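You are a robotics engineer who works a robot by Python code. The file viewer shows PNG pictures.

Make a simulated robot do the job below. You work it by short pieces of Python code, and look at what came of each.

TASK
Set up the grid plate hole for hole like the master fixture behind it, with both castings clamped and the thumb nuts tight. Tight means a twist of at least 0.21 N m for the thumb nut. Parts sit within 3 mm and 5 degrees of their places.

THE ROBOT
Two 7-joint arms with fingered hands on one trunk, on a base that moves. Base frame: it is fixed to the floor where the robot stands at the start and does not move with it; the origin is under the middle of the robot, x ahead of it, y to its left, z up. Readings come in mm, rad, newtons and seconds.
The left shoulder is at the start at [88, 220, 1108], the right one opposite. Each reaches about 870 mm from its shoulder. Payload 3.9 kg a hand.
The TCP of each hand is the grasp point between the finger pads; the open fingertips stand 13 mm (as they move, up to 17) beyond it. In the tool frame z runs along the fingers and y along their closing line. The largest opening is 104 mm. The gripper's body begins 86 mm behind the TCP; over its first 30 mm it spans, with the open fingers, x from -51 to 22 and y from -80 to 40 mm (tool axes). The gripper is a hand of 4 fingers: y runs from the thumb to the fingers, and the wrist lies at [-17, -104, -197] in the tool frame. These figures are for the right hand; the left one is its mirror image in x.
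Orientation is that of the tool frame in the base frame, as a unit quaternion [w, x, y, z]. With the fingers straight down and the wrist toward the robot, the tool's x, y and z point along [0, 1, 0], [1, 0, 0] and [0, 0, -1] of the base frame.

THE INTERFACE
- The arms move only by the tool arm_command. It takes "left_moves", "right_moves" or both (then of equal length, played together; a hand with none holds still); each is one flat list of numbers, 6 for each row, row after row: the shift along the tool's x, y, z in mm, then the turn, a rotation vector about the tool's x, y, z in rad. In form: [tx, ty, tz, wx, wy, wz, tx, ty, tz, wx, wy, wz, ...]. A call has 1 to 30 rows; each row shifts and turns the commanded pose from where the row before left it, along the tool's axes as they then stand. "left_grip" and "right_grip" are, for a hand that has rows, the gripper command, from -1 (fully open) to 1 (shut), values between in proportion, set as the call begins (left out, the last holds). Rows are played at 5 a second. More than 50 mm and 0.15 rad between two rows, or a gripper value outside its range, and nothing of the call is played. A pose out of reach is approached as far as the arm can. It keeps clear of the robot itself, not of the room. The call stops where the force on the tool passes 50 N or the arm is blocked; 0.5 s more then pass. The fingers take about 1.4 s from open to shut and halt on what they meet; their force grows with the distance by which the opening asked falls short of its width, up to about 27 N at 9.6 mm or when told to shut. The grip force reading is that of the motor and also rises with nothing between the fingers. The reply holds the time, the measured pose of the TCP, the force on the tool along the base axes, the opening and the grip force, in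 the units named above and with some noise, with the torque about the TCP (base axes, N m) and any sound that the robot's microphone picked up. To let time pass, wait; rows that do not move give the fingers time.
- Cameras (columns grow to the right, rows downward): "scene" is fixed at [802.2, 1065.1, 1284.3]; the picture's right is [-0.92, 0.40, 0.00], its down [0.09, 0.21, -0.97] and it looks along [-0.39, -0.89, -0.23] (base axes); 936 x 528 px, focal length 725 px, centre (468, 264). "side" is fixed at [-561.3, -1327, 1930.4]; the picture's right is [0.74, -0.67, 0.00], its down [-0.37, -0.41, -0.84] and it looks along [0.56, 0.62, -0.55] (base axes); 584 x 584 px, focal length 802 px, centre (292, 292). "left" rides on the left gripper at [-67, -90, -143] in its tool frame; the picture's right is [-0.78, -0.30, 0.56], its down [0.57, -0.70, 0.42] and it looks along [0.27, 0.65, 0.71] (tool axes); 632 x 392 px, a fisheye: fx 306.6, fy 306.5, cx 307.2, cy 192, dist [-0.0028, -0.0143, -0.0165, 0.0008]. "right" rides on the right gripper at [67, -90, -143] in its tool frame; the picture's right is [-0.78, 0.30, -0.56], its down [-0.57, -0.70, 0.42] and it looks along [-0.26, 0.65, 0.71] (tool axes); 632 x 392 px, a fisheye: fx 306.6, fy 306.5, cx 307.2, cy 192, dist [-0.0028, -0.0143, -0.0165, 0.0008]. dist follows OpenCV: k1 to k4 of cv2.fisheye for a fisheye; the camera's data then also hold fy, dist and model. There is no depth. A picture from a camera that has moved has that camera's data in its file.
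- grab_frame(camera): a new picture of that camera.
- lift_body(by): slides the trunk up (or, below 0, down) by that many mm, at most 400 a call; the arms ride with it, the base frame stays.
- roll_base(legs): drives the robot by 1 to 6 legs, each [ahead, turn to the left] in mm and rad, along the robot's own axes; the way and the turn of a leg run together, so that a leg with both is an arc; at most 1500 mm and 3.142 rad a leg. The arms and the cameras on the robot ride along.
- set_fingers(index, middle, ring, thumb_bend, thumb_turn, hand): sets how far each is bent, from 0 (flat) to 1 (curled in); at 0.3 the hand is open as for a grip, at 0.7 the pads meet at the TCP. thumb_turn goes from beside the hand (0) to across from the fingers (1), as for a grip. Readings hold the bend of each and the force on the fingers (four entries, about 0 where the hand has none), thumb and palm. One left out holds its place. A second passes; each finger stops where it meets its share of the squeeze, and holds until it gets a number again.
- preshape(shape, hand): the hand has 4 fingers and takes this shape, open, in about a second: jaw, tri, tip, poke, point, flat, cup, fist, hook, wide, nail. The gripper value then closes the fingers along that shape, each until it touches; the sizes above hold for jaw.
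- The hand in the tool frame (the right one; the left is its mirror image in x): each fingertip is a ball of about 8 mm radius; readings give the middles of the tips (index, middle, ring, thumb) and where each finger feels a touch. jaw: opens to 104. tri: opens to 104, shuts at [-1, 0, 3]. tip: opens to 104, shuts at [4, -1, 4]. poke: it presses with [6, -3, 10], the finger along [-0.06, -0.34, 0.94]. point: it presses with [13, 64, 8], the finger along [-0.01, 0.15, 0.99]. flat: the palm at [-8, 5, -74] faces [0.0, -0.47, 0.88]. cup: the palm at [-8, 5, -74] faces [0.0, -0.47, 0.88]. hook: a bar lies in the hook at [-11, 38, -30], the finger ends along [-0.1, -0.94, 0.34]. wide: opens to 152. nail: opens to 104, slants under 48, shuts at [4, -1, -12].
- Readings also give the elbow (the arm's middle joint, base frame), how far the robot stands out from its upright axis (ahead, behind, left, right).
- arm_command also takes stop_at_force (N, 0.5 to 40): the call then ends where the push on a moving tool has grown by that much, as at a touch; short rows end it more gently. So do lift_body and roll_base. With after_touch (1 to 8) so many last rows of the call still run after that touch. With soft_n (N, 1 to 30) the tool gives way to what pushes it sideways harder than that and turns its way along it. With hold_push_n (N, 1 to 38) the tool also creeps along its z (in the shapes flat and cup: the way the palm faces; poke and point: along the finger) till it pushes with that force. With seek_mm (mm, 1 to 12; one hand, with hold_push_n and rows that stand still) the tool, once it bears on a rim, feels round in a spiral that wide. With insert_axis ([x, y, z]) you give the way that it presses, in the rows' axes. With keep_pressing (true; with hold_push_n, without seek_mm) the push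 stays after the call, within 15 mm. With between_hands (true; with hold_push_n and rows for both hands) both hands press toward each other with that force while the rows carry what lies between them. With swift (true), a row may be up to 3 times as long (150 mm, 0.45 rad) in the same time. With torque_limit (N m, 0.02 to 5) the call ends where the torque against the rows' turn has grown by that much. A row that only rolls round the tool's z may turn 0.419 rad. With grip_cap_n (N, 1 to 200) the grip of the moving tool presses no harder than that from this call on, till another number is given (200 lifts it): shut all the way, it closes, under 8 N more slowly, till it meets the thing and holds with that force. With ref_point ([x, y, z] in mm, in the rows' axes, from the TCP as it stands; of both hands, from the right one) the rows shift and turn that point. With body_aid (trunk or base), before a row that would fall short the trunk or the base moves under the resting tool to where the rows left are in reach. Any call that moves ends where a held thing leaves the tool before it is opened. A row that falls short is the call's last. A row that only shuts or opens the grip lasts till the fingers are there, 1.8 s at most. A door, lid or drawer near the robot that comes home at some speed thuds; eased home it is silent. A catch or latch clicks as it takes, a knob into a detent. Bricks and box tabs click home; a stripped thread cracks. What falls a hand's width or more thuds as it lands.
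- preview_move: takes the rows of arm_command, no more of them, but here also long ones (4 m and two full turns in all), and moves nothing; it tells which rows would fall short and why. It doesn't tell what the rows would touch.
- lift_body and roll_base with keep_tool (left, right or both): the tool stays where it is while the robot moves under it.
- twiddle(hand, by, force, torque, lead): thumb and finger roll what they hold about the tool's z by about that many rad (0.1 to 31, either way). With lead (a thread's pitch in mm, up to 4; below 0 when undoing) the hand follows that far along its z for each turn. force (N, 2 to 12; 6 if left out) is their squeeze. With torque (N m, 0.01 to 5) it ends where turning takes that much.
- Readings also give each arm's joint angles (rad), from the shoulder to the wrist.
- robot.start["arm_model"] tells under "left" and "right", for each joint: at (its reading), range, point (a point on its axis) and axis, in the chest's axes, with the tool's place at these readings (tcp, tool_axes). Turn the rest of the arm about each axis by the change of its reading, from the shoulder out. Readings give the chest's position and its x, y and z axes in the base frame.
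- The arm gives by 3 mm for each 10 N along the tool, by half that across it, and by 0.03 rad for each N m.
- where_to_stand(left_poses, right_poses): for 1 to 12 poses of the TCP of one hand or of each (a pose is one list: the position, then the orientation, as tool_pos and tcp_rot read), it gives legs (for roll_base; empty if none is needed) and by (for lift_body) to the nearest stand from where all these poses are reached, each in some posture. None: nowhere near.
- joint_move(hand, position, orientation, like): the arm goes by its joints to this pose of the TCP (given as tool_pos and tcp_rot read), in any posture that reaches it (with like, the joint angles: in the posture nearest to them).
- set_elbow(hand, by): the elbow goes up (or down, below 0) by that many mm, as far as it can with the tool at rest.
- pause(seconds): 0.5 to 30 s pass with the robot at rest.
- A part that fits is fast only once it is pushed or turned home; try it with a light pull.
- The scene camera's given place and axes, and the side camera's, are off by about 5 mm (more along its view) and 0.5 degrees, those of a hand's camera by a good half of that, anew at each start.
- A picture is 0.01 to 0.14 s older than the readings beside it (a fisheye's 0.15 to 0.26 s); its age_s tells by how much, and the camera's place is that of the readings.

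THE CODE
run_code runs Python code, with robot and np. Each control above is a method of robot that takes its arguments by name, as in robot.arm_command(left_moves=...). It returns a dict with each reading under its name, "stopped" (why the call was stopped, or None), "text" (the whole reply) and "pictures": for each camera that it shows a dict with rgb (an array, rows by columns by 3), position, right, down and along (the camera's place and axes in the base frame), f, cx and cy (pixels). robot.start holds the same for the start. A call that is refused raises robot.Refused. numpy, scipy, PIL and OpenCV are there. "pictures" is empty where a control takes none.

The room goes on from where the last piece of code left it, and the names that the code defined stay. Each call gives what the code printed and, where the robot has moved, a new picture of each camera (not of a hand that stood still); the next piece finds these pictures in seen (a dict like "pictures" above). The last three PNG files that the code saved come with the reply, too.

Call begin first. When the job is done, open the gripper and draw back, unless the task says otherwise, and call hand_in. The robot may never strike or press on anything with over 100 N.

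Request:
begin()

```text
The code runs in /workdir/runs/start0.
clock: 0.0
left_tool_pos: [514.3, 165.5, 1128.4]
left_tcp_rot: [0.001, 0.707, 0.708, 0.0]
left_wrist_force: [0.1, 0.2, 0.0]
left_moment: [0.0, 0.0, -0.01]
left_finger_gap: 104.0
left_grip_force: 0.0
left_shape: jaw
left_bend: [0.3, 0.3, 0.3, 0.3, 0.98]
left_finger forces: [0.1, 0.0, 0.1, 0.0, 0.1, 0.0]
left_fingertips: [[-12.2, 58.8, 2.8], [10.9, 60.0, 3.6], [35.5, 60.4, -0.1], [-0.2, -59.7, 1.4]]
left_joint angles: [1.075, 0.979, -0.326, 2.204, 1.155, -2.011, 1.054]
left_elbow: [305.3, 411.8, 1079.3]
right_tool_pos: [522.5, -306.3, 1168.2]
right_tcp_rot: [0.0, 0.707, 0.707, -0.001]
right_wrist_force: [0.3, 0.2, 0.2]
right_moment: [0.03, 0.03, -0.01]
right_finger_gap: 103.6
right_grip_force: 0.1
right_shape: jaw
right_bend: [0.3, 0.3, 0.3, 0.3, 0.98]
right_finger forces: [0.1, 0.0, 0.0, 0.0, 0.1, 0.1]
right_fingertips: [[11.7, 59.5, 3.0], [-10.8, 60.0, 3.2], [-35.4, 59.1, 0.2], [0.3, -60.2, 1.4]]
right_joint angles: [0.922, 1.122, 0.0, 2.025, 1.216, -2.009, 0.682]
right_elbow: [260.5, -452.1, 1076.8]
trunk travel left (down, up): [-550.0, 390.0]
robot x, y, heading: [0.2, 1.1, -0.002]
stands out: [601.0, 235.0, 488.0, 532.0]
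chest position: [0.4, -0.3, 1096.8]
chest axes: [[1.0, 0.0, -0.0002], [0.0, 1.0, 0.0], [0.0002, 0.0, 1.0]]
at 0 s; pictures: scene, right, left, side
```

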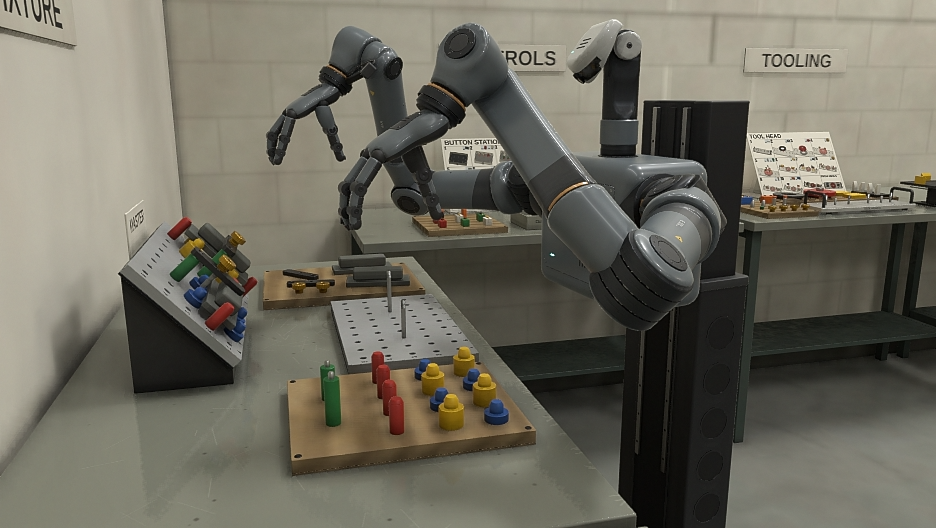

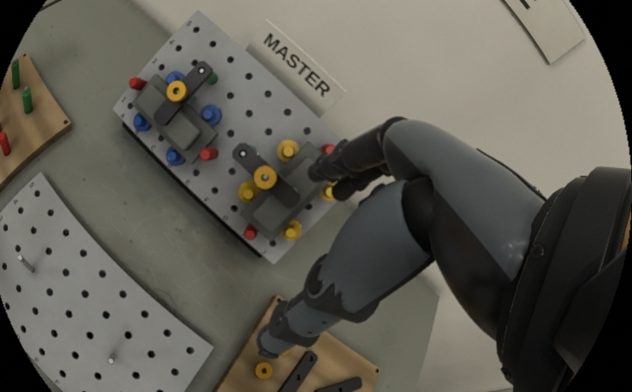

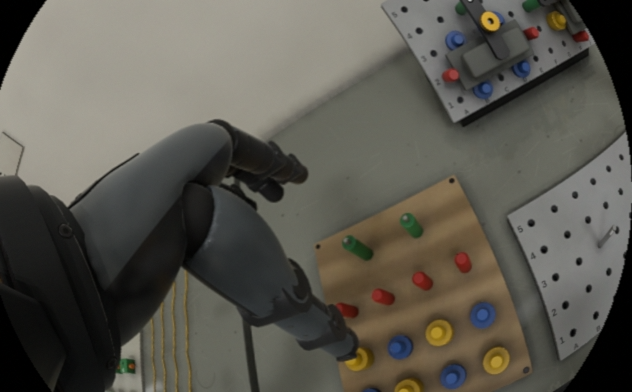

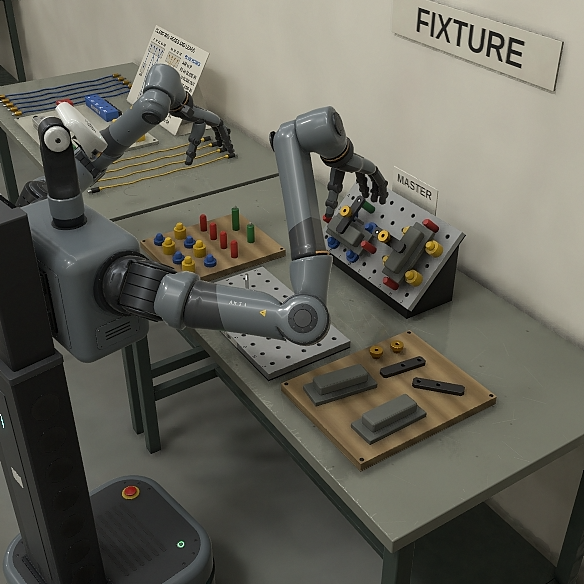

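```python
import numpy as np, cv2, json, time
from PIL import Image
print(robot.start.keys())
for k,v in robot.start['pictures'].items():
    print(k,{a:(b if a!='rgb' else b.shape) for a,b in v.items()})
print(robot.start['arm_model'])
print([m for m in dir(robot) if not m.startswith('_')])
def save(img,name,crop=None,s=1):
    if crop is not None:
        x0,y0,x1,y1=crop; img=img[y0:y1,x0:x1]
    if s!=1: img=cv2.resize(img,None,fx=s,fy=s,interpolation=cv2.INTER_CUBIC)
    Image.fromarray(img).save(name)
P=robot.start['pictures']
save(P['scene']['rgb'],'a.png',(100,190,560,490),3)
save(P['side']['rgb'],'b.png',(120,150,520,490),3)
save(P['right']['rgb'],'c.png',(90,0,370,280),4)
```

```text
dict_keys(['stopped', 'text', 'clock', 'left_tool_pos', 'left_tcp_rot', 'left_wrist_force', 'left_moment', 'left_finger_gap', 'left_grip_force', 'left_shape', 'left_bend', 'left_finger forces', 'left_fingertips', 'left_joint angles', 'left_elbow', 'right_tool_pos', 'right_tcp_rot', 'right_wrist_force', 'right_moment', 'right_finger_gap', 'right_grip_force', 'right_shape', 'right_bend', 'right_finger forces', 'right_fingertips', 'right_joint angles', 'right_elbow', 'trunk travel left (down, up)', 'robot x, y, heading', 'stands out', 'chest position', 'chest axes', 'pictures', 'arm_model'])
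scene {'position': array([ 802.2, 1065.1, 1284.3]), 'right': array([-0.9166,  0.3997,  0.    ]), 'down': array([ 0.0919,  0.2108, -0.9732]), 'along': array([-0.389 , -0.8921, -0.23  ]), 'f': 725.3, 'cx': 468.0, 'cy': 264.0, 'age_s': 0.072, 'rgb': (528, 936, 3)}
right {'position': array([ 433.5, -238.9, 1311.4]), 'right': array([ 0.2971, -0.7762,  0.5561]), 'down': array([-0.7021, -0.5723, -0.4237]), 'along': array([ 0.6471, -0.2646, -0.715 ]), 'f': 306.6, 'cx': 307.2, 'cy': 192.0, 'fy': 306.5, 'dist': array([-0.0028, -0.0143, -0.0165,  0.0008]), 'model': 'fisheye', 'age_s': 0.186, 'rgb': (392, 632, 3)}
left {'position': array([ 422.9,   96.9, 1271.3]), 'right': array([-0.2958, -0.7759, -0.5573]), 'down': array([-0.7019,  0.5723, -0.4241]), 'along': array([ 0.6479,  0.2657, -0.7138]), 'f': 306.6, 'cx': 307.2, 'cy': 192.0, 'fy': 306.5, 'dist': array([-0.0028, -0.0143, -0.0165,  0.0008]), 'model': 'fisheye', 'age_s': 0.187, 'rgb': (392, 632, 3)}
side {'position': array([ -561.3, -1327. ,  1930.4]), 'right': array([ 0.739 , -0.6737,  0.    ]), 'down': array([-0.3692, -0.405 , -0.8364]), 'along': array([ 0.5635,  0.6181, -0.5481]), 'f': 802.3, 'cx': 292.0, 'cy': 292.0, 'age_s': 0.087, 'rgb': (584, 584, 3)}
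{'left': {'at': [1.07477, 0.97861, -0.32585, 2.20418, 1.15471, -2.0101, 1.05505], 'range': [[-1.15192, 2.96706], [-0.40143, 2.56563], [-2.56563, 2.56563], [0.03491, 2.51327], [-2.86234, 2.86234], [-2.00713, 2.00713], [-3.00197, 3.00197]], 'point': [[69.8, 153.6, 0.1], [87.9, 219.9, 10.4], [147.3, 281.4, -4.2], [304.6, 411.4, -19.5], [343.0, 334.5, 53.9], [409.1, 182.4, 227.1], [442.2, 182.4, 183.2]], 'axis': [[0.0001, -0.9554, -0.2955], [0.4757, -0.2599, 0.8403], [-0.6847, -0.7091, 0.1683], [0.3708, -0.5377, -0.7572], [-0.1005, 0.7873, -0.6083], [-0.6947, -0.4932, -0.5236], [-0.6019, 0.0, 0.7986]], 'slides': [False, False, False, False, False, False, False], 'tcp': [513.5, 165.6, 30.6], 'tool_axes': [[0.0, 1.0, 0.0], [1.0, 0.0, 0.0001], [0.0001, 0.0, -1.0]]}, 'right': {'at': [0.92084, 1.12155, 0.00052, 2.02511, 1.21719, -2.00887, 0.68312], 'range': [[-1.15192, 2.96706], [-0.40143, 2.56563], [-2.56563, 2.56563], [0.03491, 2.51327], [-2.86234, 2.86234], [-2.00713, 2.00713], [-3.00197, 3.00197]], 'point': [[69.8, -153.5, 0.1], [86.2, -220.6, 7.8], [133.2, -291.9, -7.5], [261.0, -451.1, -20.8], [316.7, -407.7, 67.5], [418.5, -323.0, 267.4], [451.6, -323.0, 223.5]], 'axis': [[-0.0001, -0.9553, 0.2956], [-0.6051, -0.2353, -0.7606], [0.5422, -0.8213, -0.1773], [-0.5833, -0.5198, 0.6241], [0.3055, 0.5716, 0.7615], [0.504, -0.7756, 0.38], [0.602, 0.0, -0.7985]], 'slides': [False, False, False, False, False, False, False], 'tcp': [523.0, -306.2, 70.9], 'tool_axes': [[0.0, 1.0, -0.0001], [1.0, 0.0, 0.0002], [0.0002, -0.0001, -1.0]]}}
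['Refused', 'start']
at 0 s; pictures: a.png, b.png, c.png
```

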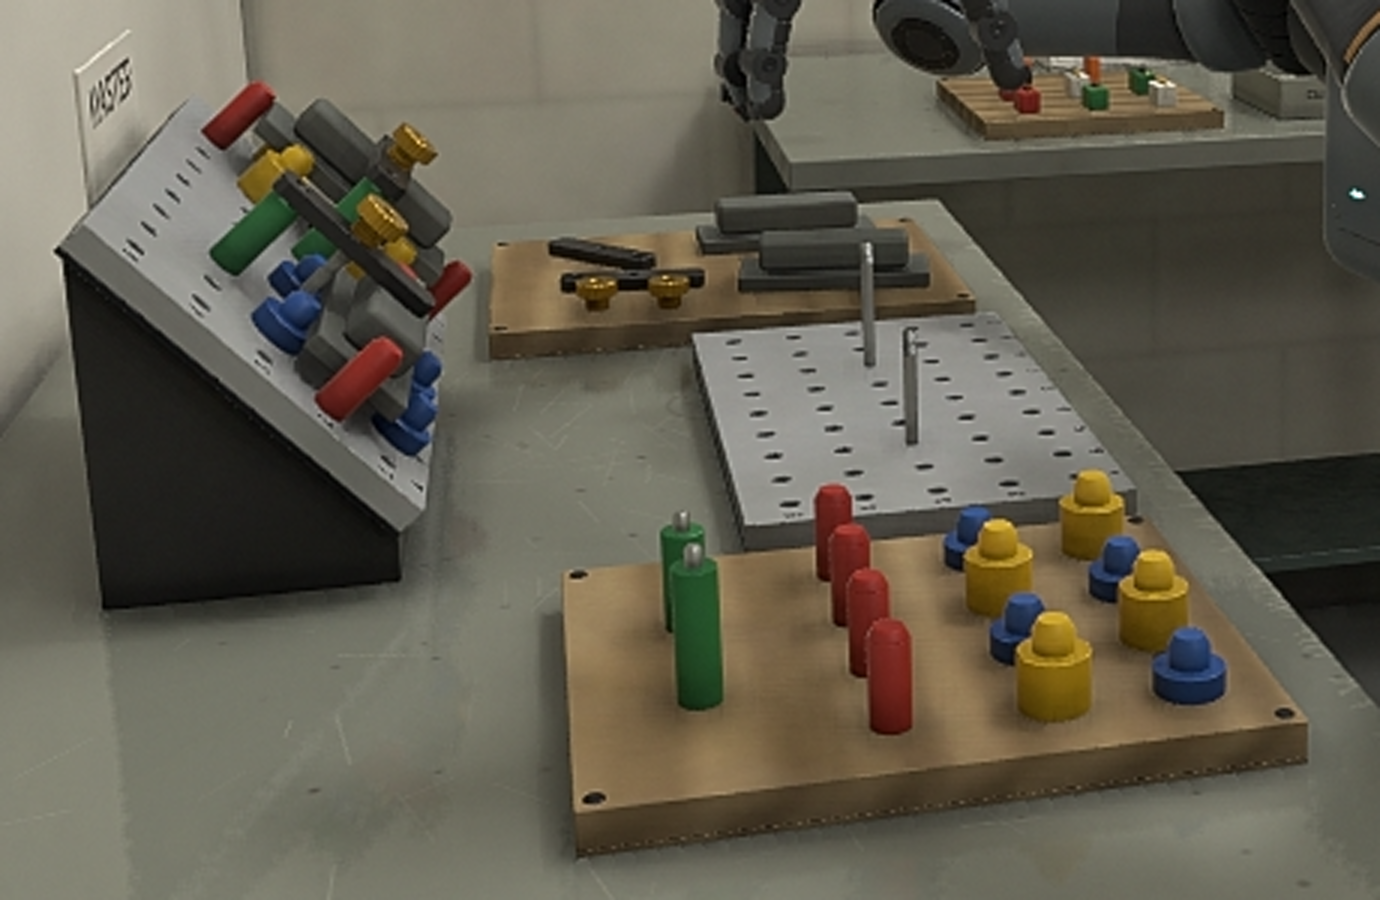

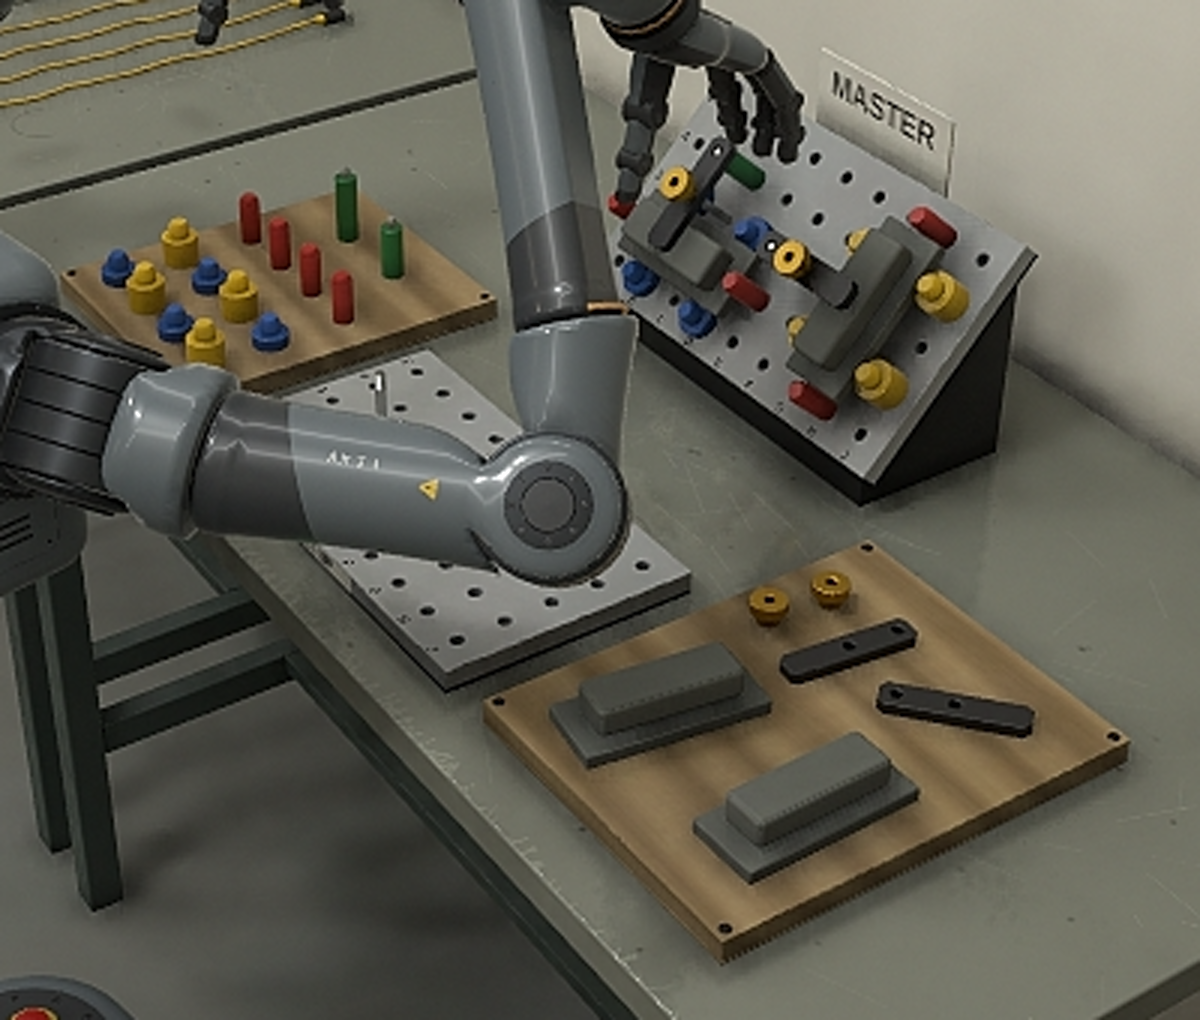

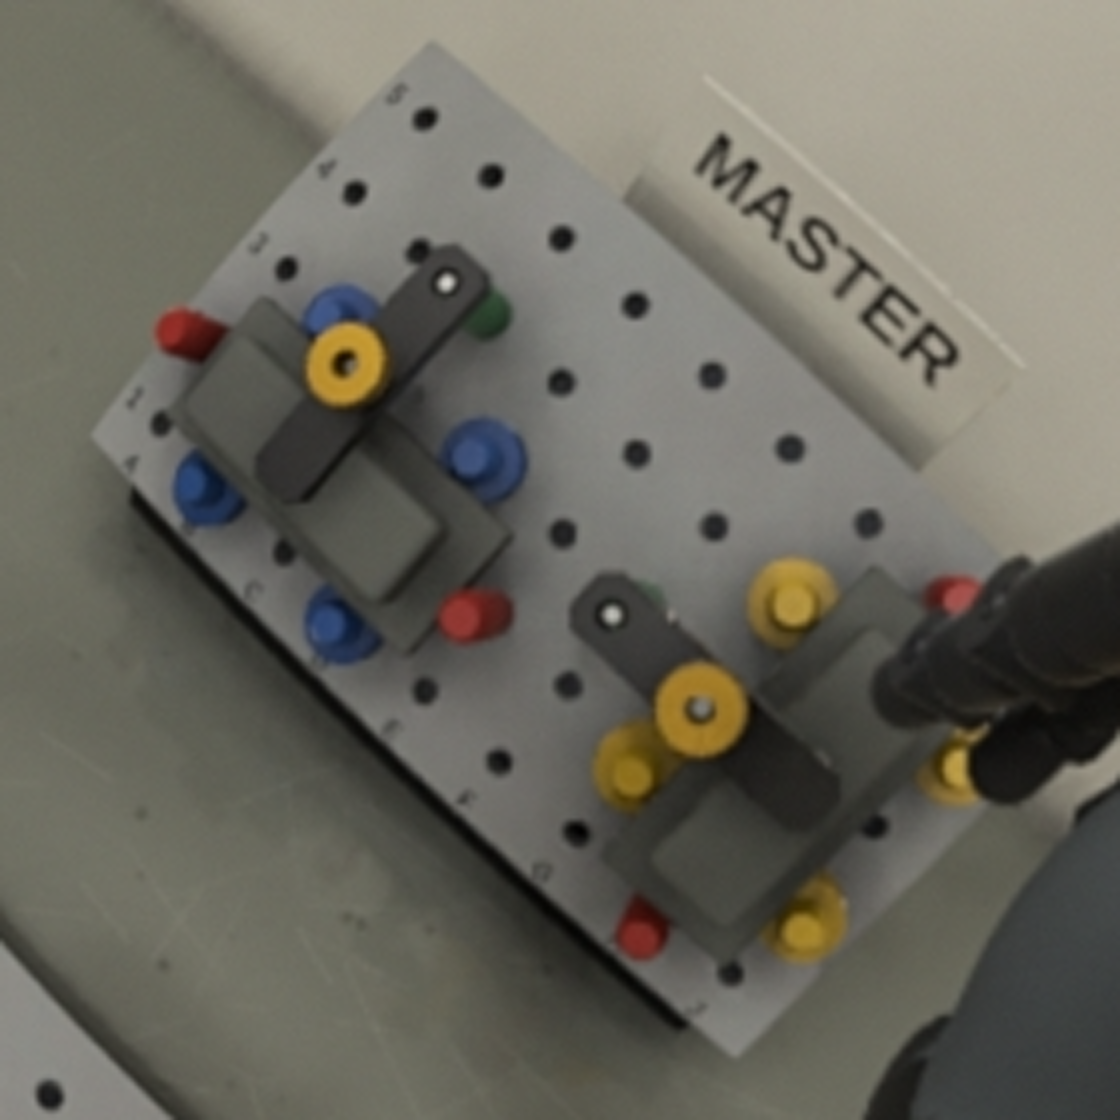

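```python
from scipy.spatial.transform import Rotation as Rot
from scipy.optimize import least_squares
np.set_printoptions(precision=2,suppress=True,linewidth=160)
def q2R(q): return Rot.from_quat([q[1],q[2],q[3],q[0]]).as_matrix()
def R2q(R):
    x,y,z,w=Rot.from_matrix(R).as_quat(); return [float(w),float(x),float(y),float(z)]
def camR(c):
    R=np.stack([c['right'],c['down'],c['along']],1); u,_,vt=np.linalg.svd(R); return u@vt
def proj(c,X):
    X=np.atleast_2d(np.array(X,float)); p=(X-c['position'])@camR(c)
    if c.get('model')=='fisheye':
        r=np.hypot(p[:,0],p[:,1]); th=np.arctan2(r,p[:,2]); k=c['dist']
        td=th*(1+k[0]*th**2+k[1]*th**4+k[2]*th**6+k[3]*th**8); r=np.maximum(r,1e-9)
        return np.stack([c['cx']+c['f']*td*p[:,0]/r,c['cy']+c['fy']*td*p[:,1]/r],1)
    return np.stack([c['cx']+c['f']*p[:,0]/p[:,2],c['cy']+c['f']*p[:,1]/p[:,2]],1)
def ray(c,uv):
    u,v=uv
    if c.get('model')=='fisheye':
        a=(u-c['cx'])/c['f']; b=(v-c['cy'])/c['fy']; td=np.hypot(a,b); k=c['dist']; th=td
        for _ in range(30): th=td/(1+k[0]*th**2+k[1]*th**4+k[2]*th**6+k[3]*th**8)
        d=np.array([np.sin(th)*a/max(td,1e-9),np.sin(th)*b/max(td,1e-9),np.cos(th)])
    else:
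        d=np.array([(u-c['cx'])/c['f'],(v-c['cy'])/c['f'],1]); d/=np.linalg.norm(d)
    return camR(c)@d
def onz(c,uv,z):
    d=ray(c,uv); return c['position']+d*(z-c['position'][2])/d[2]
def tri(obs):
    A=np.zeros((3,3));b=np.zeros(3)
    for c,uv in obs:
        d=ray(c,uv);M=np.eye(3)-np.outer(d,d);A+=M;b+=M@c['position']
    X=np.linalg.solve(A,b)
    return X,[float(np.linalg.norm(proj(c,X)[0]-uv)) for c,uv in obs]
S=P['scene'];D=P['side'];L=P['left'];Rr=P['right']
a=lambda x,y:(100+x/3,190+y/3); b=lambda x,y:(120+x/3,150+y/3)
print('plate far right',tri([(S,a(693,335)),(D,b(690,575)),(Rr,(213,348))]))
print('plate far left',tri([(S,a(745,527)),(D,b(428,351)),(Rr,(41,173)),(L,(507,216))]))
print('plate near right',tri([(S,a(995,314)),(D,b(447,672))]))
print('tray L far right',tri([(S,a(577,575)),(D,b(485,296)),(L,(452,181))]))
print('tray L far left',tri([(S,a(594,798)),(L,(318,246))]))
print('tray R far left',tri([(S,a(500,328)),(D,b(867,548))]))
print('tray R far right',tri([(S,a(502,244)),(D,b(1114,736))]))
print('tray R near left',tri([(S,a(963,296)),(D,b(498,702))]))
print('stud1 top',tri([(S,a(911,330)),(D,b(380,373)),(L,(614,230))]))
print('stud2 top',tri([(S,a(866,245)),(Rr,(112,361))]))
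print('master bl',tri([(S,a(422,508)),(L,(453,122)),(Rr,(113,109))]))
print('master br',tri([(D,b(866,478)),(Rr,(274,264))]))
```

```text
plate far right (array([ 487.32, -363.59,  867.25]), [0.8944982311403991, 1.3967678373555628, 1.3831428696079042])
plate far left (array([546.34,   2.15, 868.08]), [2.0810238168768596, 2.0606209083381457, 0.5841057812735766, 1.6348037444406567])
plate near right (array([ 282.19, -326.8 ,  867.6 ]), [1.2635101292167665, 1.2861306797090575])
tray L far right (array([639.95,  35.36, 869.89]), [2.6748949865228013, 2.281141208321115, 2.064974273219721])
tray L far left (array([675.92, 267.09, 867.32]), [2.143540057740589, 1.5217523809147948])
tray R far left (array([ 608.47, -429.63,  868.48]), [1.3209141899030072, 1.2034481897340317])
tray R far right (array([ 569.33, -681.25,  867.35]), [1.0093887207465173, 1.1808079813270123])
tray R near left (array([ 287.12, -376.06,  868.7 ]), [0.6874050709482111, 0.7300417064735183])
stud1 top (array([423.48, -83.69, 938.62]), [1.6702466602036516, 2.399375646577927, 3.2172730097794124])
stud2 top (array([ 399.26, -243.64,  947.47]), [0.23078206347495014, 0.3393836997248386])
master bl (array([704.62, -23.5 , 891.79]), [0.9726285019644785, 0.5807138322266265, 0.537322591911082])
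master br (array([ 648.34, -390.95,  893.88]), [1.3521562869337131, 1.9073609747881393])
at 0 s; pictures: none, as the robot has not moved
```

```python
ST=dict(robot.start)
def upd(r):
    global ST
    ST={**ST,**{k:v for k,v in r.items() if k!='pictures'}}
    return r
def pose(h,r=None):
    r=r or ST
    return np.array(r[h+'_tool_pos'],float),q2R(r[h+'_tcp_rot'])
R0=np.array([[0,1,0],[1,0,0],[0,0,-1.]])
def Rz(d): return Rot.from_euler('z',d,degrees=True).as_matrix()
def Rd(yaw): return Rz(yaw)@R0
def mkrows(p0,Ra,p1,Rb,step=40,rstep=0.12,n=None):
    rv=Rot.from_matrix(Ra.T@Rb).as_rotvec()
    if n is None: n=int(max(1,np.ceil(np.linalg.norm(p1-p0)/step),np.ceil(np.linalg.norm(rv)/rstep)))
    rows=[];Rc=Ra.copy();dR=Rot.from_rotvec(rv/n).as_matrix()
    for i in range(n):
        rows.append(list(Rc.T@(p1-p0)/n)+list(rv/n));Rc=Rc@dR
    return rows
def flat(rows): return [float(x) for r in rows for x in r]
def cmd(h,rows,grip=None,**kw):
    a={h+'_moves':flat(rows)}
    if grip is not None: a[h+'_grip']=float(grip)
    r=upd(robot.arm_command(**a,**kw))
    if r['stopped']: print('STOPPED:',r['stopped'])
    return r
def goto(h,p,R=None,step=40,rstep=0.12,grip=None,**kw):
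    p0,Ra=pose(h); R=Ra if R is None else R
    rows=mkrows(p0,Ra,np.array(p,float),R,step,rstep)
    while rows:
        r=cmd(h,rows[:30],grip,**kw); rows=rows[30:]
        if r['stopped']: break
    return r
def prev(h,p,R):
    p0,Ra=pose(h)
    return robot.preview_move(**{h+'_moves':flat(mkrows(p0,Ra,np.array(p,float),R,n=10))})['text']
def show(h,r=None):
    r=r or ST;p,R=pose(h,r)
    print(h,'t',r['clock'],'p',p,'yaw %.2f'%np.degrees(np.arctan2(R[1,1],R[0,1])),'z',R[:,2].round(3).tolist(),'F',r[h+'_wrist_force'],'M',r[h+'_moment'],'gap',r[h+'_finger_gap'],'gf',r[h+'_grip_force'],'J',r[h+'_joint angles'])
q=R2q(Rd(0))
r=robot.where_to_stand(left_poses=[[*p,*q] for p in [(380,280,890),(620,230,900),(370,70,890),(330,-30,890),(330,-330,890),(470,-300,890),(430,-100,1000)]],
  right_poses=[[*p,*q] for p in [(370,-440,890),(350,-590,890),(520,-600,880),(550,-450,880),(380,-80,900),(400,-280,1000)]])
print(r['text'])
print(prev('left',(370,70,900),Rd(0)))
print(prev('left',(350,-330,900),Rd(0)))
print(prev('right',(370,-440,900),Rd(0)))
r=robot.pause(seconds=0.5);print(r['text'])
r=robot.grab_frame(camera='left');print(r['text'],r.keys())
```

```text
legs: [[0.0, -1.571], [75.0, 0.0], [0.0, 1.571]]
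by: -100.0
left hand would fall short: row 5, 6, 7, 8, 9, 10 (row 5: joint 4, 6 at its end (1 is at the shoulder); short by 28.0 mm and 0.0 rad; the last pose is in reach with the trunk moved by -50.0 mm; with body_aid the robot looks for a place from which the rows are in reach)
left fingertips at the last pose, as now bent (base frame): [[428.0, 59.0, 897.0], [429.0, 82.0, 896.0], [429.0, 106.0, 900.0], [309.0, 71.0, 899.0]]
left hand would fall short: row 10 (row 10: the arm would meet the other arm; short by 51.0 mm and 0.0 rad; no clear posture reaches the last pose from here; it does with the tool turned by [-0.192, 0.192, 0.0] rad about the base axes; with body_aid the robot looks for a place from which the rows are in reach)
left fingertips at the last pose, as now bent (base frame): [[407.0, -341.0, 896.0], [408.0, -318.0, 895.0], [408.0, -294.0, 899.0], [288.0, -329.0, 898.0]]
every row is in reach
right fingertips at the last pose, as now bent (base frame): [[430.0, -427.0, 897.0], [431.0, -450.0, 896.0], [430.0, -474.0, 899.0], [311.0, -439.0, 898.0]]
clock: 0.5
left_tool_pos: [514.3, 165.5, 1128.4]
left_tcp_rot: [0.001, 0.707, 0.708, 0.0]
left_wrist_force: [0.4, -0.3, 0.1]
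left_mean force: [0.02, 0.11, 0.18]
left_moment: [0.0, 0.01, -0.05]
left_finger_gap: 104.0
left_grip_force: 0.2
left_shape: jaw
left_bend: [0.3, 0.3, 0.3, 0.3, 0.98]
left_finger forces: [0.0, 0.1, 0.1, 0.0, 0.0, 0.1]
left_fingertips: [[-12.2, 58.8, 2.8], [10.9, 60.0, 3.6], [35.5, 60.4, -0.1], [-0.2, -59.7, 1.4]]
left_joint angles: [1.075, 0.979, -0.326, 2.204, 1.155, -2.011, 1.054]
left_elbow: [305.3, 411.8, 1079.3]
right_tool_pos: [522.5, -306.3, 1168.2]
right_tcp_rot: [0.0, 0.707, 0.707, -0.001]
right_wrist_force: [0.3, 0.5, 0.8]
right_mean force: [-0.39, 0.32, -0.09]
right_moment: [-0.02, -0.01, 0.0]
right_finger_gap: 103.6
right_grip_force: 0.0
right_shape: jaw
right_bend: [0.3, 0.3, 0.3, 0.3, 0.98]
right_finger forces: [0.0, 0.1, 0.0, 0.0, 0.0, 0.0]
right_fingertips: [[11.7, 59.5, 3.0], [-10.8, 60.0, 3.2], [-35.4, 59.1, 0.2], [0.3, -60.2, 1.4]]
right_joint angles: [0.922, 1.122, 0.0, 2.025, 1.216, -2.009, 0.682]
right_elbow: [260.5, -452.1, 1076.8]
trunk travel left (down, up): [-550.0, 390.0]
robot x, y, heading: [0.2, 1.1, -0.002]
stands out: [601.0, 235.0, 488.0, 532.0]
chest position: [0.4, -0.3, 1096.8]
chest axes: [[1.0, 0.0, -0.0002], [0.0, 1.0, 0.0], [0.0002, 0.0, 1.0]]
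taken dict_keys(['stopped', 'text', 'taken', 'pictures'])
at 1 s; pictures: scene, side
```

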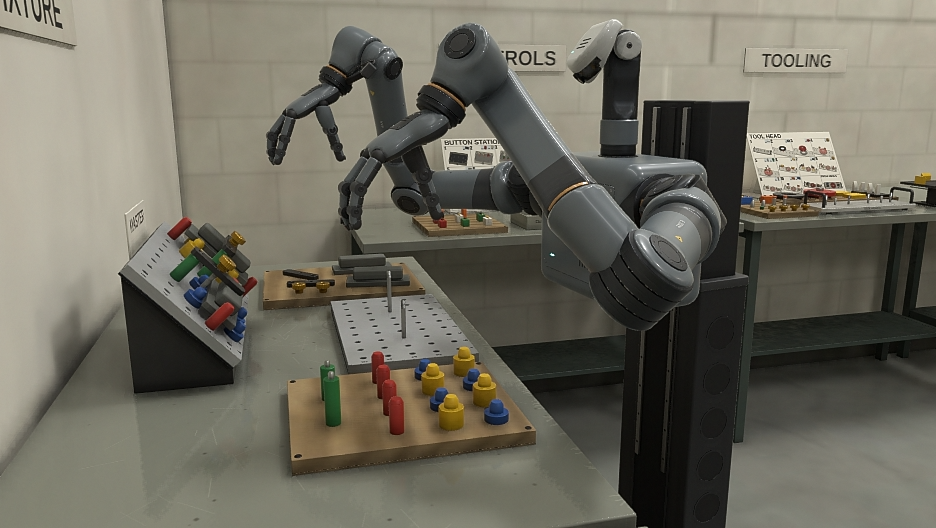

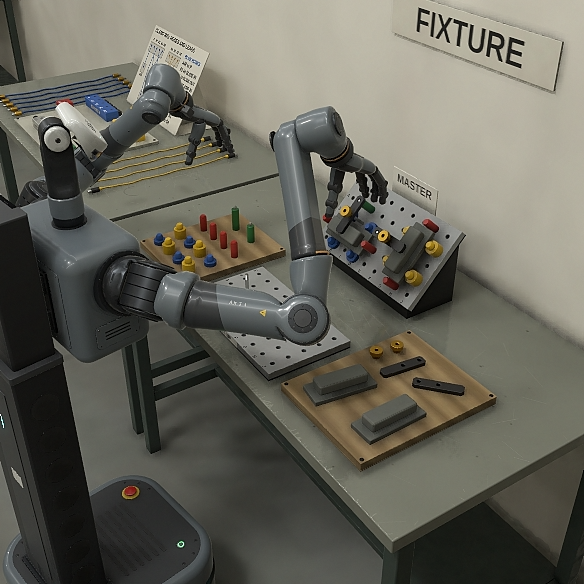

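```python
AM=robot.start['arm_model']
def fk(h,q,full=False):
    m=AM[h];R=np.eye(3);t=np.zeros(3);pts=[]
    for i in range(7):
        p=np.array(m['point'][i]);ax=np.array(m['axis'][i]);ax/=np.linalg.norm(ax)
        pts.append(R@p+t)
        Ri=Rot.from_rotvec(ax*(q[i]-m['at'][i])).as_matrix()
        t=R@(p-Ri@p)+t;R=R@Ri
    P_=R@np.array(m['tcp'])+t;Rt=R@np.array(m['tool_axes']).T
    return (P_,Rt,np.array(pts)) if full else (P_,Rt)
def ik(h,p,R,chest,q0=None):
    m=AM[h];rg=np.array(m['range']);mid=rg.mean(1);half=(rg[:,1]-rg[:,0])/2
    q0=np.clip(np.array(m['at'] if q0 is None else q0),rg[:,0]+.01,rg[:,1]-.01)
    def f(q):
        P_,Rt=fk(h,q)
        return np.r_[P_+chest-p,200*Rot.from_matrix(R.T@Rt).as_rotvec(),1.0*((q-mid)/half)**5]
    s=least_squares(f,q0,bounds=(rg[:,0],rg[:,1]),max_nfev=60)
    return s.x,np.linalg.norm(s.fun[:6]),np.min(half-np.abs(s.x-mid)),fk(h,s.x,True)[2][3]+chest
t0=time.time()
Lp=[(380,280,890),(620,230,920),(370,70,890),(370,70,1000),(330,-30,890),(330,-330,890),(470,-300,890),(430,-100,1020)]
Rp=[(370,-440,890),(350,-590,890),(550,-450,880),(380,-80,900),(400,-280,1020),(420,-80,1020)]
for bx in (0,-80,-160):
  for dz in (-100,0,100,200):
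    ch=np.array([bx,0,1097+dz])
    o=[ik('left',np.array(p),Rd(-20),ch) for p in Lp]+[ik('right',np.array(p),Rd(0),ch) for p in Rp]
    print(bx,dz,'err',np.array([x[1] for x in o]).max().round(1),'marg',np.array([x[2] for x in o]),'elbowz',min(x[3][2] for x in o).round())
print(time.time()-t0)
```

```text
0 -100 err 51.1 marg [0.   0.54 0.   0.   0.   0.43 0.53 0.38 0.05 0.49 0.57 0.   0.07 0.04] elbowz 891.0
0 0 err 49.6 marg [0.   0.58 0.   0.   0.13 0.31 0.44 0.24 0.03 0.46 0.56 0.05 0.   0.  ] elbowz 823.0
0 100 err 16.6 marg [0.13 0.64 0.07 0.   0.16 0.17 0.33 0.23 0.13 0.53 0.66 0.11 0.   0.  ] elbowz 908.0
0 200 err 0.1 marg [0.24 0.8  0.2  0.05 0.33 0.07 0.19 0.34 0.27 0.49 0.84 0.24 0.   0.14] elbowz 1010.0
-80 -100 err 0.0 marg [0.09 0.77 0.   0.1  0.02 0.44 0.44 0.58 0.26 0.46 0.53 0.   0.23 0.27] elbowz 898.0
-80 0 err 0.0 marg [0.03 0.69 0.06 0.   0.07 0.34 0.37 0.48 0.23 0.63 0.66 0.03 0.09 0.14] elbowz 871.0
-80 100 err 0.0 marg [0.15 0.82 0.17 0.05 0.26 0.22 0.25 0.46 0.32 0.7  0.82 0.24 0.05 0.13] elbowz 936.0
-80 200 err 0.0 marg [0.36 1.04 0.38 0.17 0.44 0.08 0.02 0.55 0.51 0.79 1.04 0.39 0.14 0.24] elbowz 1045.0
-160 -100 err 3.1 marg [0.32 0.83 0.24 0.36 0.24 0.39 0.09 0.66 0.49 0.64 0.63 0.26 0.46 0.5 ] elbowz 938.0
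-160 0 err 1.7 marg [0.31 0.98 0.26 0.25 0.27 0.31 0.03 0.75 0.47 0.85 0.71 0.27 0.34 0.42] elbowz 971.0
-160 100 err 11.6 marg [0.41 0.87 0.38 0.25 0.39 0.19 0.   0.74 0.56 0.91 0.94 0.38 0.32 0.39] elbowz 1048.0
-160 200 err 34.5 marg [0.59 0.64 0.58 0.36 0.62 0.   0.   0.83 0.73 1.08 0.8  0.59 0.39 0.48] elbowz 1111.0
49.218884229660034
at 1 s; pictures: none, as the robot has not moved
```

```python
r=upd(robot.lift_body(by=100));print(r['stopped'])
r=upd(robot.roll_base(legs=[[0,0.56],[-140,0],[0,-0.56]]));print(r['text'])
```

```text
None
clock: 6.9
left_tool_pos: [394.5, 92.7, 1227.6]
left_tcp_rot: [0.001, 0.707, 0.708, 0.0]
left_wrist_force: [0.3, -0.3, -0.4]
left_moment: [0.03, -0.01, 0.01]
left_finger_gap: 104.0
left_grip_force: 0.1
left_shape: jaw
left_bend: [0.3, 0.3, 0.3, 0.3, 0.98]
left_finger forces: [0.0, 0.0, 0.0, 0.0, 0.1, 0.0]
left_fingertips: [[-12.2, 58.8, 2.8], [10.9, 60.0, 3.6], [35.5, 60.4, -0.1], [-0.2, -59.7, 1.4]]
left_joint angles: [1.075, 0.979, -0.325, 2.206, 1.155, -2.011, 1.056]
left_elbow: [186.4, 338.6, 1176.9]
right_tool_pos: [406.3, -378.4, 1268.3]
right_tcp_rot: [0.0, 0.707, 0.707, -0.001]
right_wrist_force: [0.2, 0.1, -0.5]
right_moment: [-0.02, 0.01, 0.06]
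right_finger_gap: 104.0
right_grip_force: 0.2
right_shape: jaw
right_bend: [0.3, 0.3, 0.3, 0.3, 0.98]
right_finger forces: [0.1, 0.0, 0.0, 0.1, 0.0, 0.1]
right_fingertips: [[11.7, 59.5, 3.0], [-10.8, 60.0, 3.2], [-35.1, 60.7, 0.0], [0.3, -60.2, 1.4]]
right_joint angles: [0.922, 1.122, 0.0, 2.025, 1.218, -2.009, 0.682]
right_elbow: [141.5, -522.4, 1176.9]
trunk travel left (down, up): [-650.0, 290.0]
robot x, y, heading: [-117.9, -74.5, 0.003]
stands out: [601.0, 243.0, 489.0, 531.0]
chest position: [-117.7, -72.6, 1196.5]
chest axes: [[1.0, 0.0003, -0.0003], [-0.0003, 1.0, -0.0007], [0.0003, 0.0007, 1.0]]
at 7 s; pictures: scene, right, left, side
```

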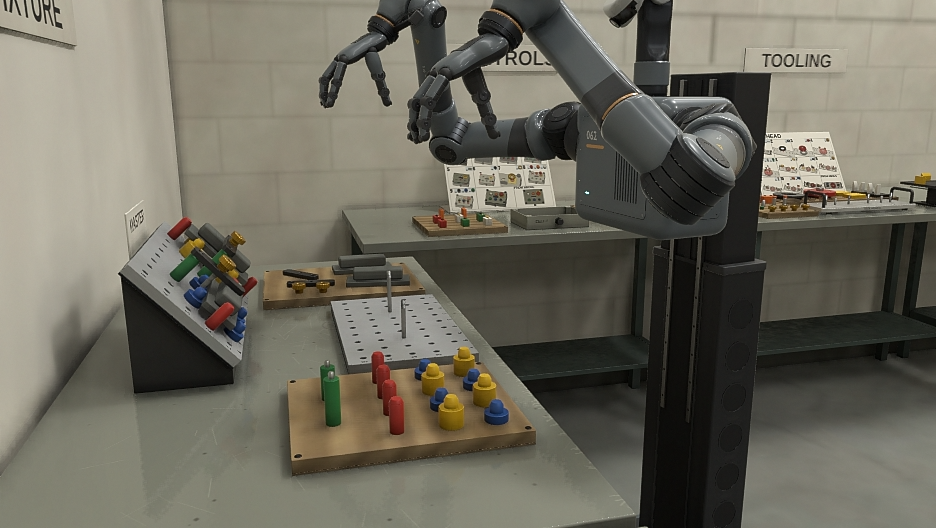

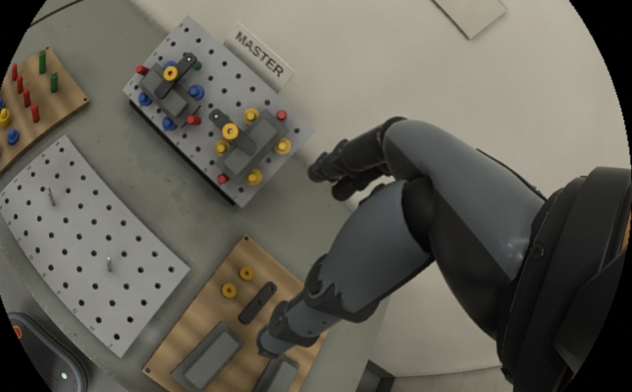

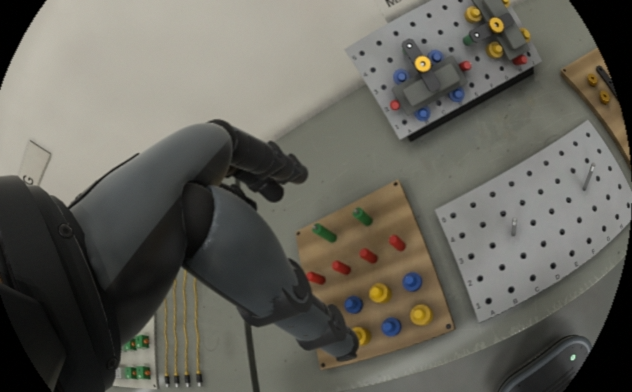

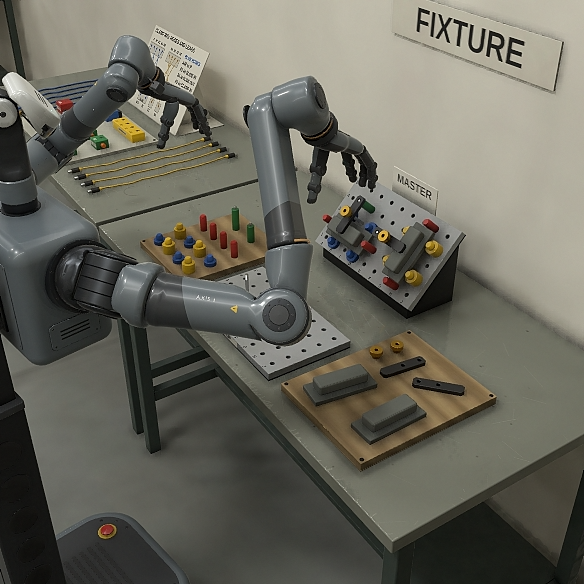

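```python
VIEWS={'left':[],'right':[]}
def snap(h,n=4,keep=True):
    r=upd(robot.pause(seconds=0.5))
    ims=[];
    for i in range(n):
        c=robot.grab_frame(camera=h)['pictures'][h];ims.append(c['rgb'].astype(np.float32))
    c=dict(c);c['rgb']=np.clip(np.mean(ims,0)+.5,0,255).astype(np.uint8);c['ims']=ims if n>1 else None
    c['tp'],c['tR']=pose(h,r);c['h']=h;c['tips']=np.array(r[h+'_fingertips']);c['q']=r[h+'_joint angles']
    if keep: VIEWS[h].append(c)
    return c
goto('right',(540,-400,1090),Rd(0));show('right')
c=snap('right');print(np.abs(c['ims'][0]-c['ims'][1]).mean())
save(c['rgb'],'a.png',(40,0,360,250),4)
print(c['tR'].T@(c['position']-c['tp']),c['tR'].T@camR(c))
```

```text
right t 8.7 p [ 538.1 -397.9 1087.1] yaw 0.08 z [-0.001, -0.001, -1.0] F [-0.6, -0.2, -0.5] M [-0.01, -0.04, -0.02] gap 104.0 gf 0.0 J [0.77, 1.075, -0.379, 1.745, 0.977, -1.445, 0.557]
4.7796516
[  65.5   -90.5  -143.56] [[-0.78 -0.57 -0.26]
 [ 0.29 -0.7   0.65]
 [-0.56  0.43  0.71]]
at 9 s; pictures: scene, right, side, a.png
```

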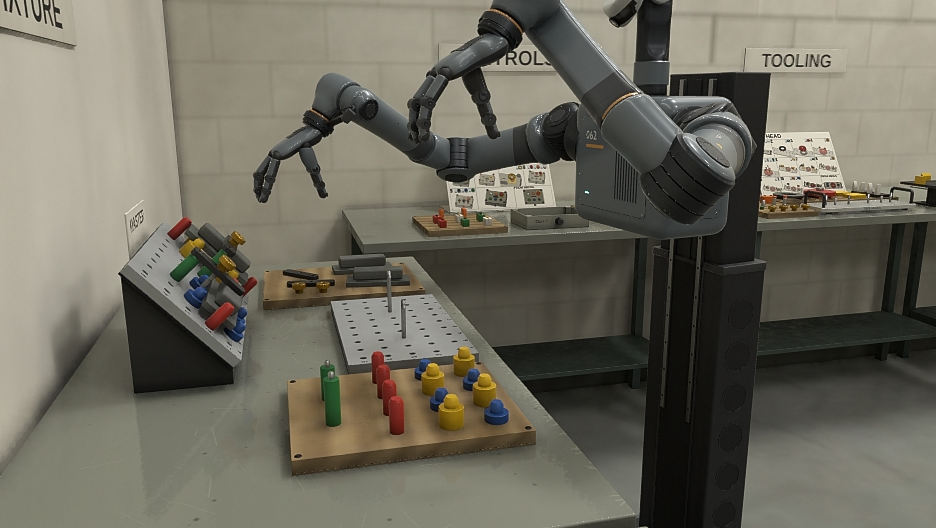

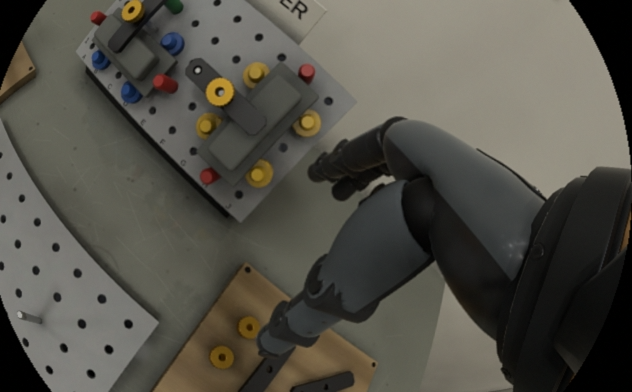

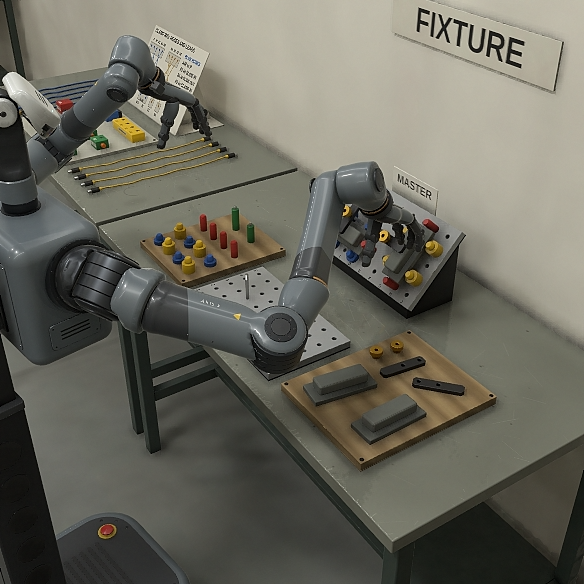

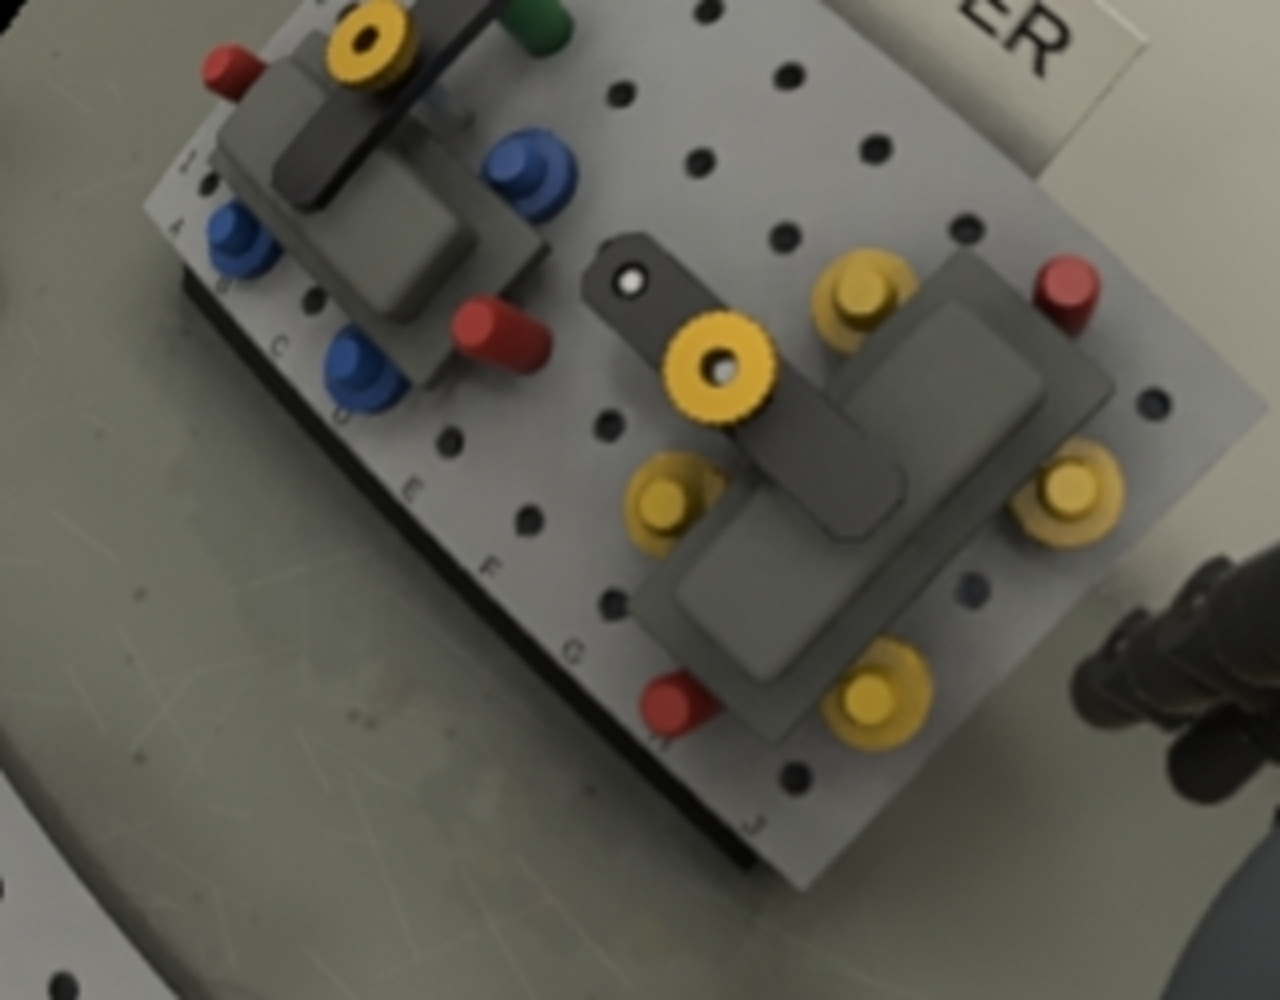

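```python
print(VIEWS['right'][-1]['tp'])
goto('right',(520,-230,1120),Rd(0));c=snap('right');show('right');print(c['tR'].T@(c['position']-c['tp']))
save(c['rgb'],'a.png',(40,0,360,250),4)
for p,yaw in [((360,-250,1050),0),((330,-330,1010),-10),((400,-380,990),10),((330,-180,1020),15),((420,-300,1030),40),((380,-250,1010),-35)]:
    goto('right',p,Rd(yaw));show('right');c=snap('right');show('right');print('   ',c['tR'].T@(c['position']-c['tp']))
im=[v['rgb'] for v in VIEWS['right'][2:]]
save(np.vstack([np.hstack(im[0:2]),np.hstack(im[2:4]),np.hstack(im[4:6])]),'b.png')
```

```text
[ 538.5 -397.9 1086.9]
right t 11.2 p [ 519.5 -230.2 1122.3] yaw -0.00 z [-0.001, -0.001, -1.0] F [-0.1, 0.2, -0.5] M [-0.02, -0.01, 0.02] gap 104.0 gf 0.1 J [1.009, 0.841, -0.569, 1.864, 0.843, -1.677, 0.876]
[  65.3   -90.8  -144.46]
right t 12.6 p [ 360.2 -252.  1049.1] yaw -0.08 z [0.008, 0.006, -1.0] F [0.6, 0.2, -0.3] M [-0.02, 0.01, 0.0] gap 104.0 gf 0.0 J [0.471, 1.066, -0.384, 2.512, 0.78, -1.698, 1.084]
right t 13.1 p [ 359.8 -253.9 1049.3] yaw -0.00 z [0.004, 0.007, -1.0] F [0.1, 0.4, -0.1] M [0.02, 0.03, -0.01] gap 104.0 gf 0.1 J [0.478, 1.065, -0.387, 2.512, 0.784, -1.703, 1.086]
    [  69.61  -90.49 -142.7 ]
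right t 14.1 p [ 329.5 -330.1 1008.3] yaw -10.07 z [0.002, 0.004, -1.0] F [0.6, -1.1, 0.9] M [-0.03, 0.0, 0.04] gap 104.1 gf 0.1 J [0.122, 0.38, -0.115, 2.512, 0.162, -1.962, 0.527]
right t 14.6 p [ 329.7 -330.1 1008.4] yaw -10.14 z [-0.002, -0.001, -1.0] F [0.3, 0.2, 0.4] M [-0.03, -0.01, 0.04] gap 104.1 gf 0.1 J [0.126, 0.384, -0.117, 2.51, 0.161, -1.963, 0.527]
    [  68.7   -90.22 -143.79]
right t 15.7 p [ 402.7 -380.2  992.2] yaw 10.23 z [0.003, 0.003, -1.0] F [-0.4, 0.4, 0.2] M [0.0, 0.0, 0.02] gap 104.1 gf 0.1 J [0.209, 0.45, 0.12, 2.225, 0.543, -1.749, 0.108]
right t 16.2 p [ 402.7 -380.1  991.9] yaw 10.14 z [0.006, 0.0, -1.0] F [0.1, 0.2, 0.1] M [0.0, 0.01, -0.01] gap 104.1 gf 0.2 J [0.208, 0.449, 0.119, 2.227, 0.541, -1.749, 0.108]
    [  67.32  -90.86 -143.05]
right t 18.0 p [ 326.8 -179.8 1018.5] yaw 14.86 z [-0.002, 0.004, -1.0] F [-0.1, 0.2, -0.5] M [0.0, 0.01, 0.02] gap 104.1 gf 0.1 J [0.318, 0.321, -0.45, 2.482, 0.244, -1.969, 0.517]
right t 18.5 p [ 326.8 -179.6 1018.3] yaw 14.95 z [-0.003, 0.002, -1.0] F [-0.3, 0.1, -1.0] M [0.0, -0.01, 0.0] gap 104.1 gf 0.1 J [0.318, 0.321, -0.45, 2.482, 0.244, -1.969, 0.515]
    [  66.81  -88.73 -145.57]
right t 20.4 p [ 421.  -299.6 1033. ] yaw 39.95 z [0.0, 0.0, -1.0] F [0.3, 0.3, 0.6] M [0.03, 0.0, 0.0] gap 104.1 gf 0.0 J [0.415, 0.599, 0.014, 2.14, 0.967, -1.751, -0.07]
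right t 20.9 p [ 421.  -299.8 1032.9] yaw 39.95 z [0.0, 0.0, -1.0] F [0.6, 1.0, -0.4] M [-0.01, 0.02, -0.03] gap 104.1 gf 0.1 J [0.415, 0.599, 0.014, 2.14, 0.967, -1.752, -0.07]
    [  67.34  -89.44 -142.4 ]
right t 24.4 p [ 382.2 -249.5 1008.4] yaw -34.82 z [0.0, 0.0, -1.0] F [-0.6, 1.0, -0.7] M [0.0, -0.04, -0.01] gap 104.1 gf 0.1 J [0.703, 0.955, -0.764, 2.356, 0.59, -2.011, 1.709]
right t 24.9 p [ 382.2 -249.3 1008.5] yaw -34.82 z [0.0, 0.0, -1.0] F [1.0, 0.5, -0.8] M [0.0, -0.02, -0.01] gap 104.1 gf 0.0 J [0.705, 0.955, -0.764, 2.354, 0.59, -2.011, 1.709]
    [  68.08  -92.66 -143.7 ]
at 25 s; pictures: scene, right, side, a.png, b.png
```

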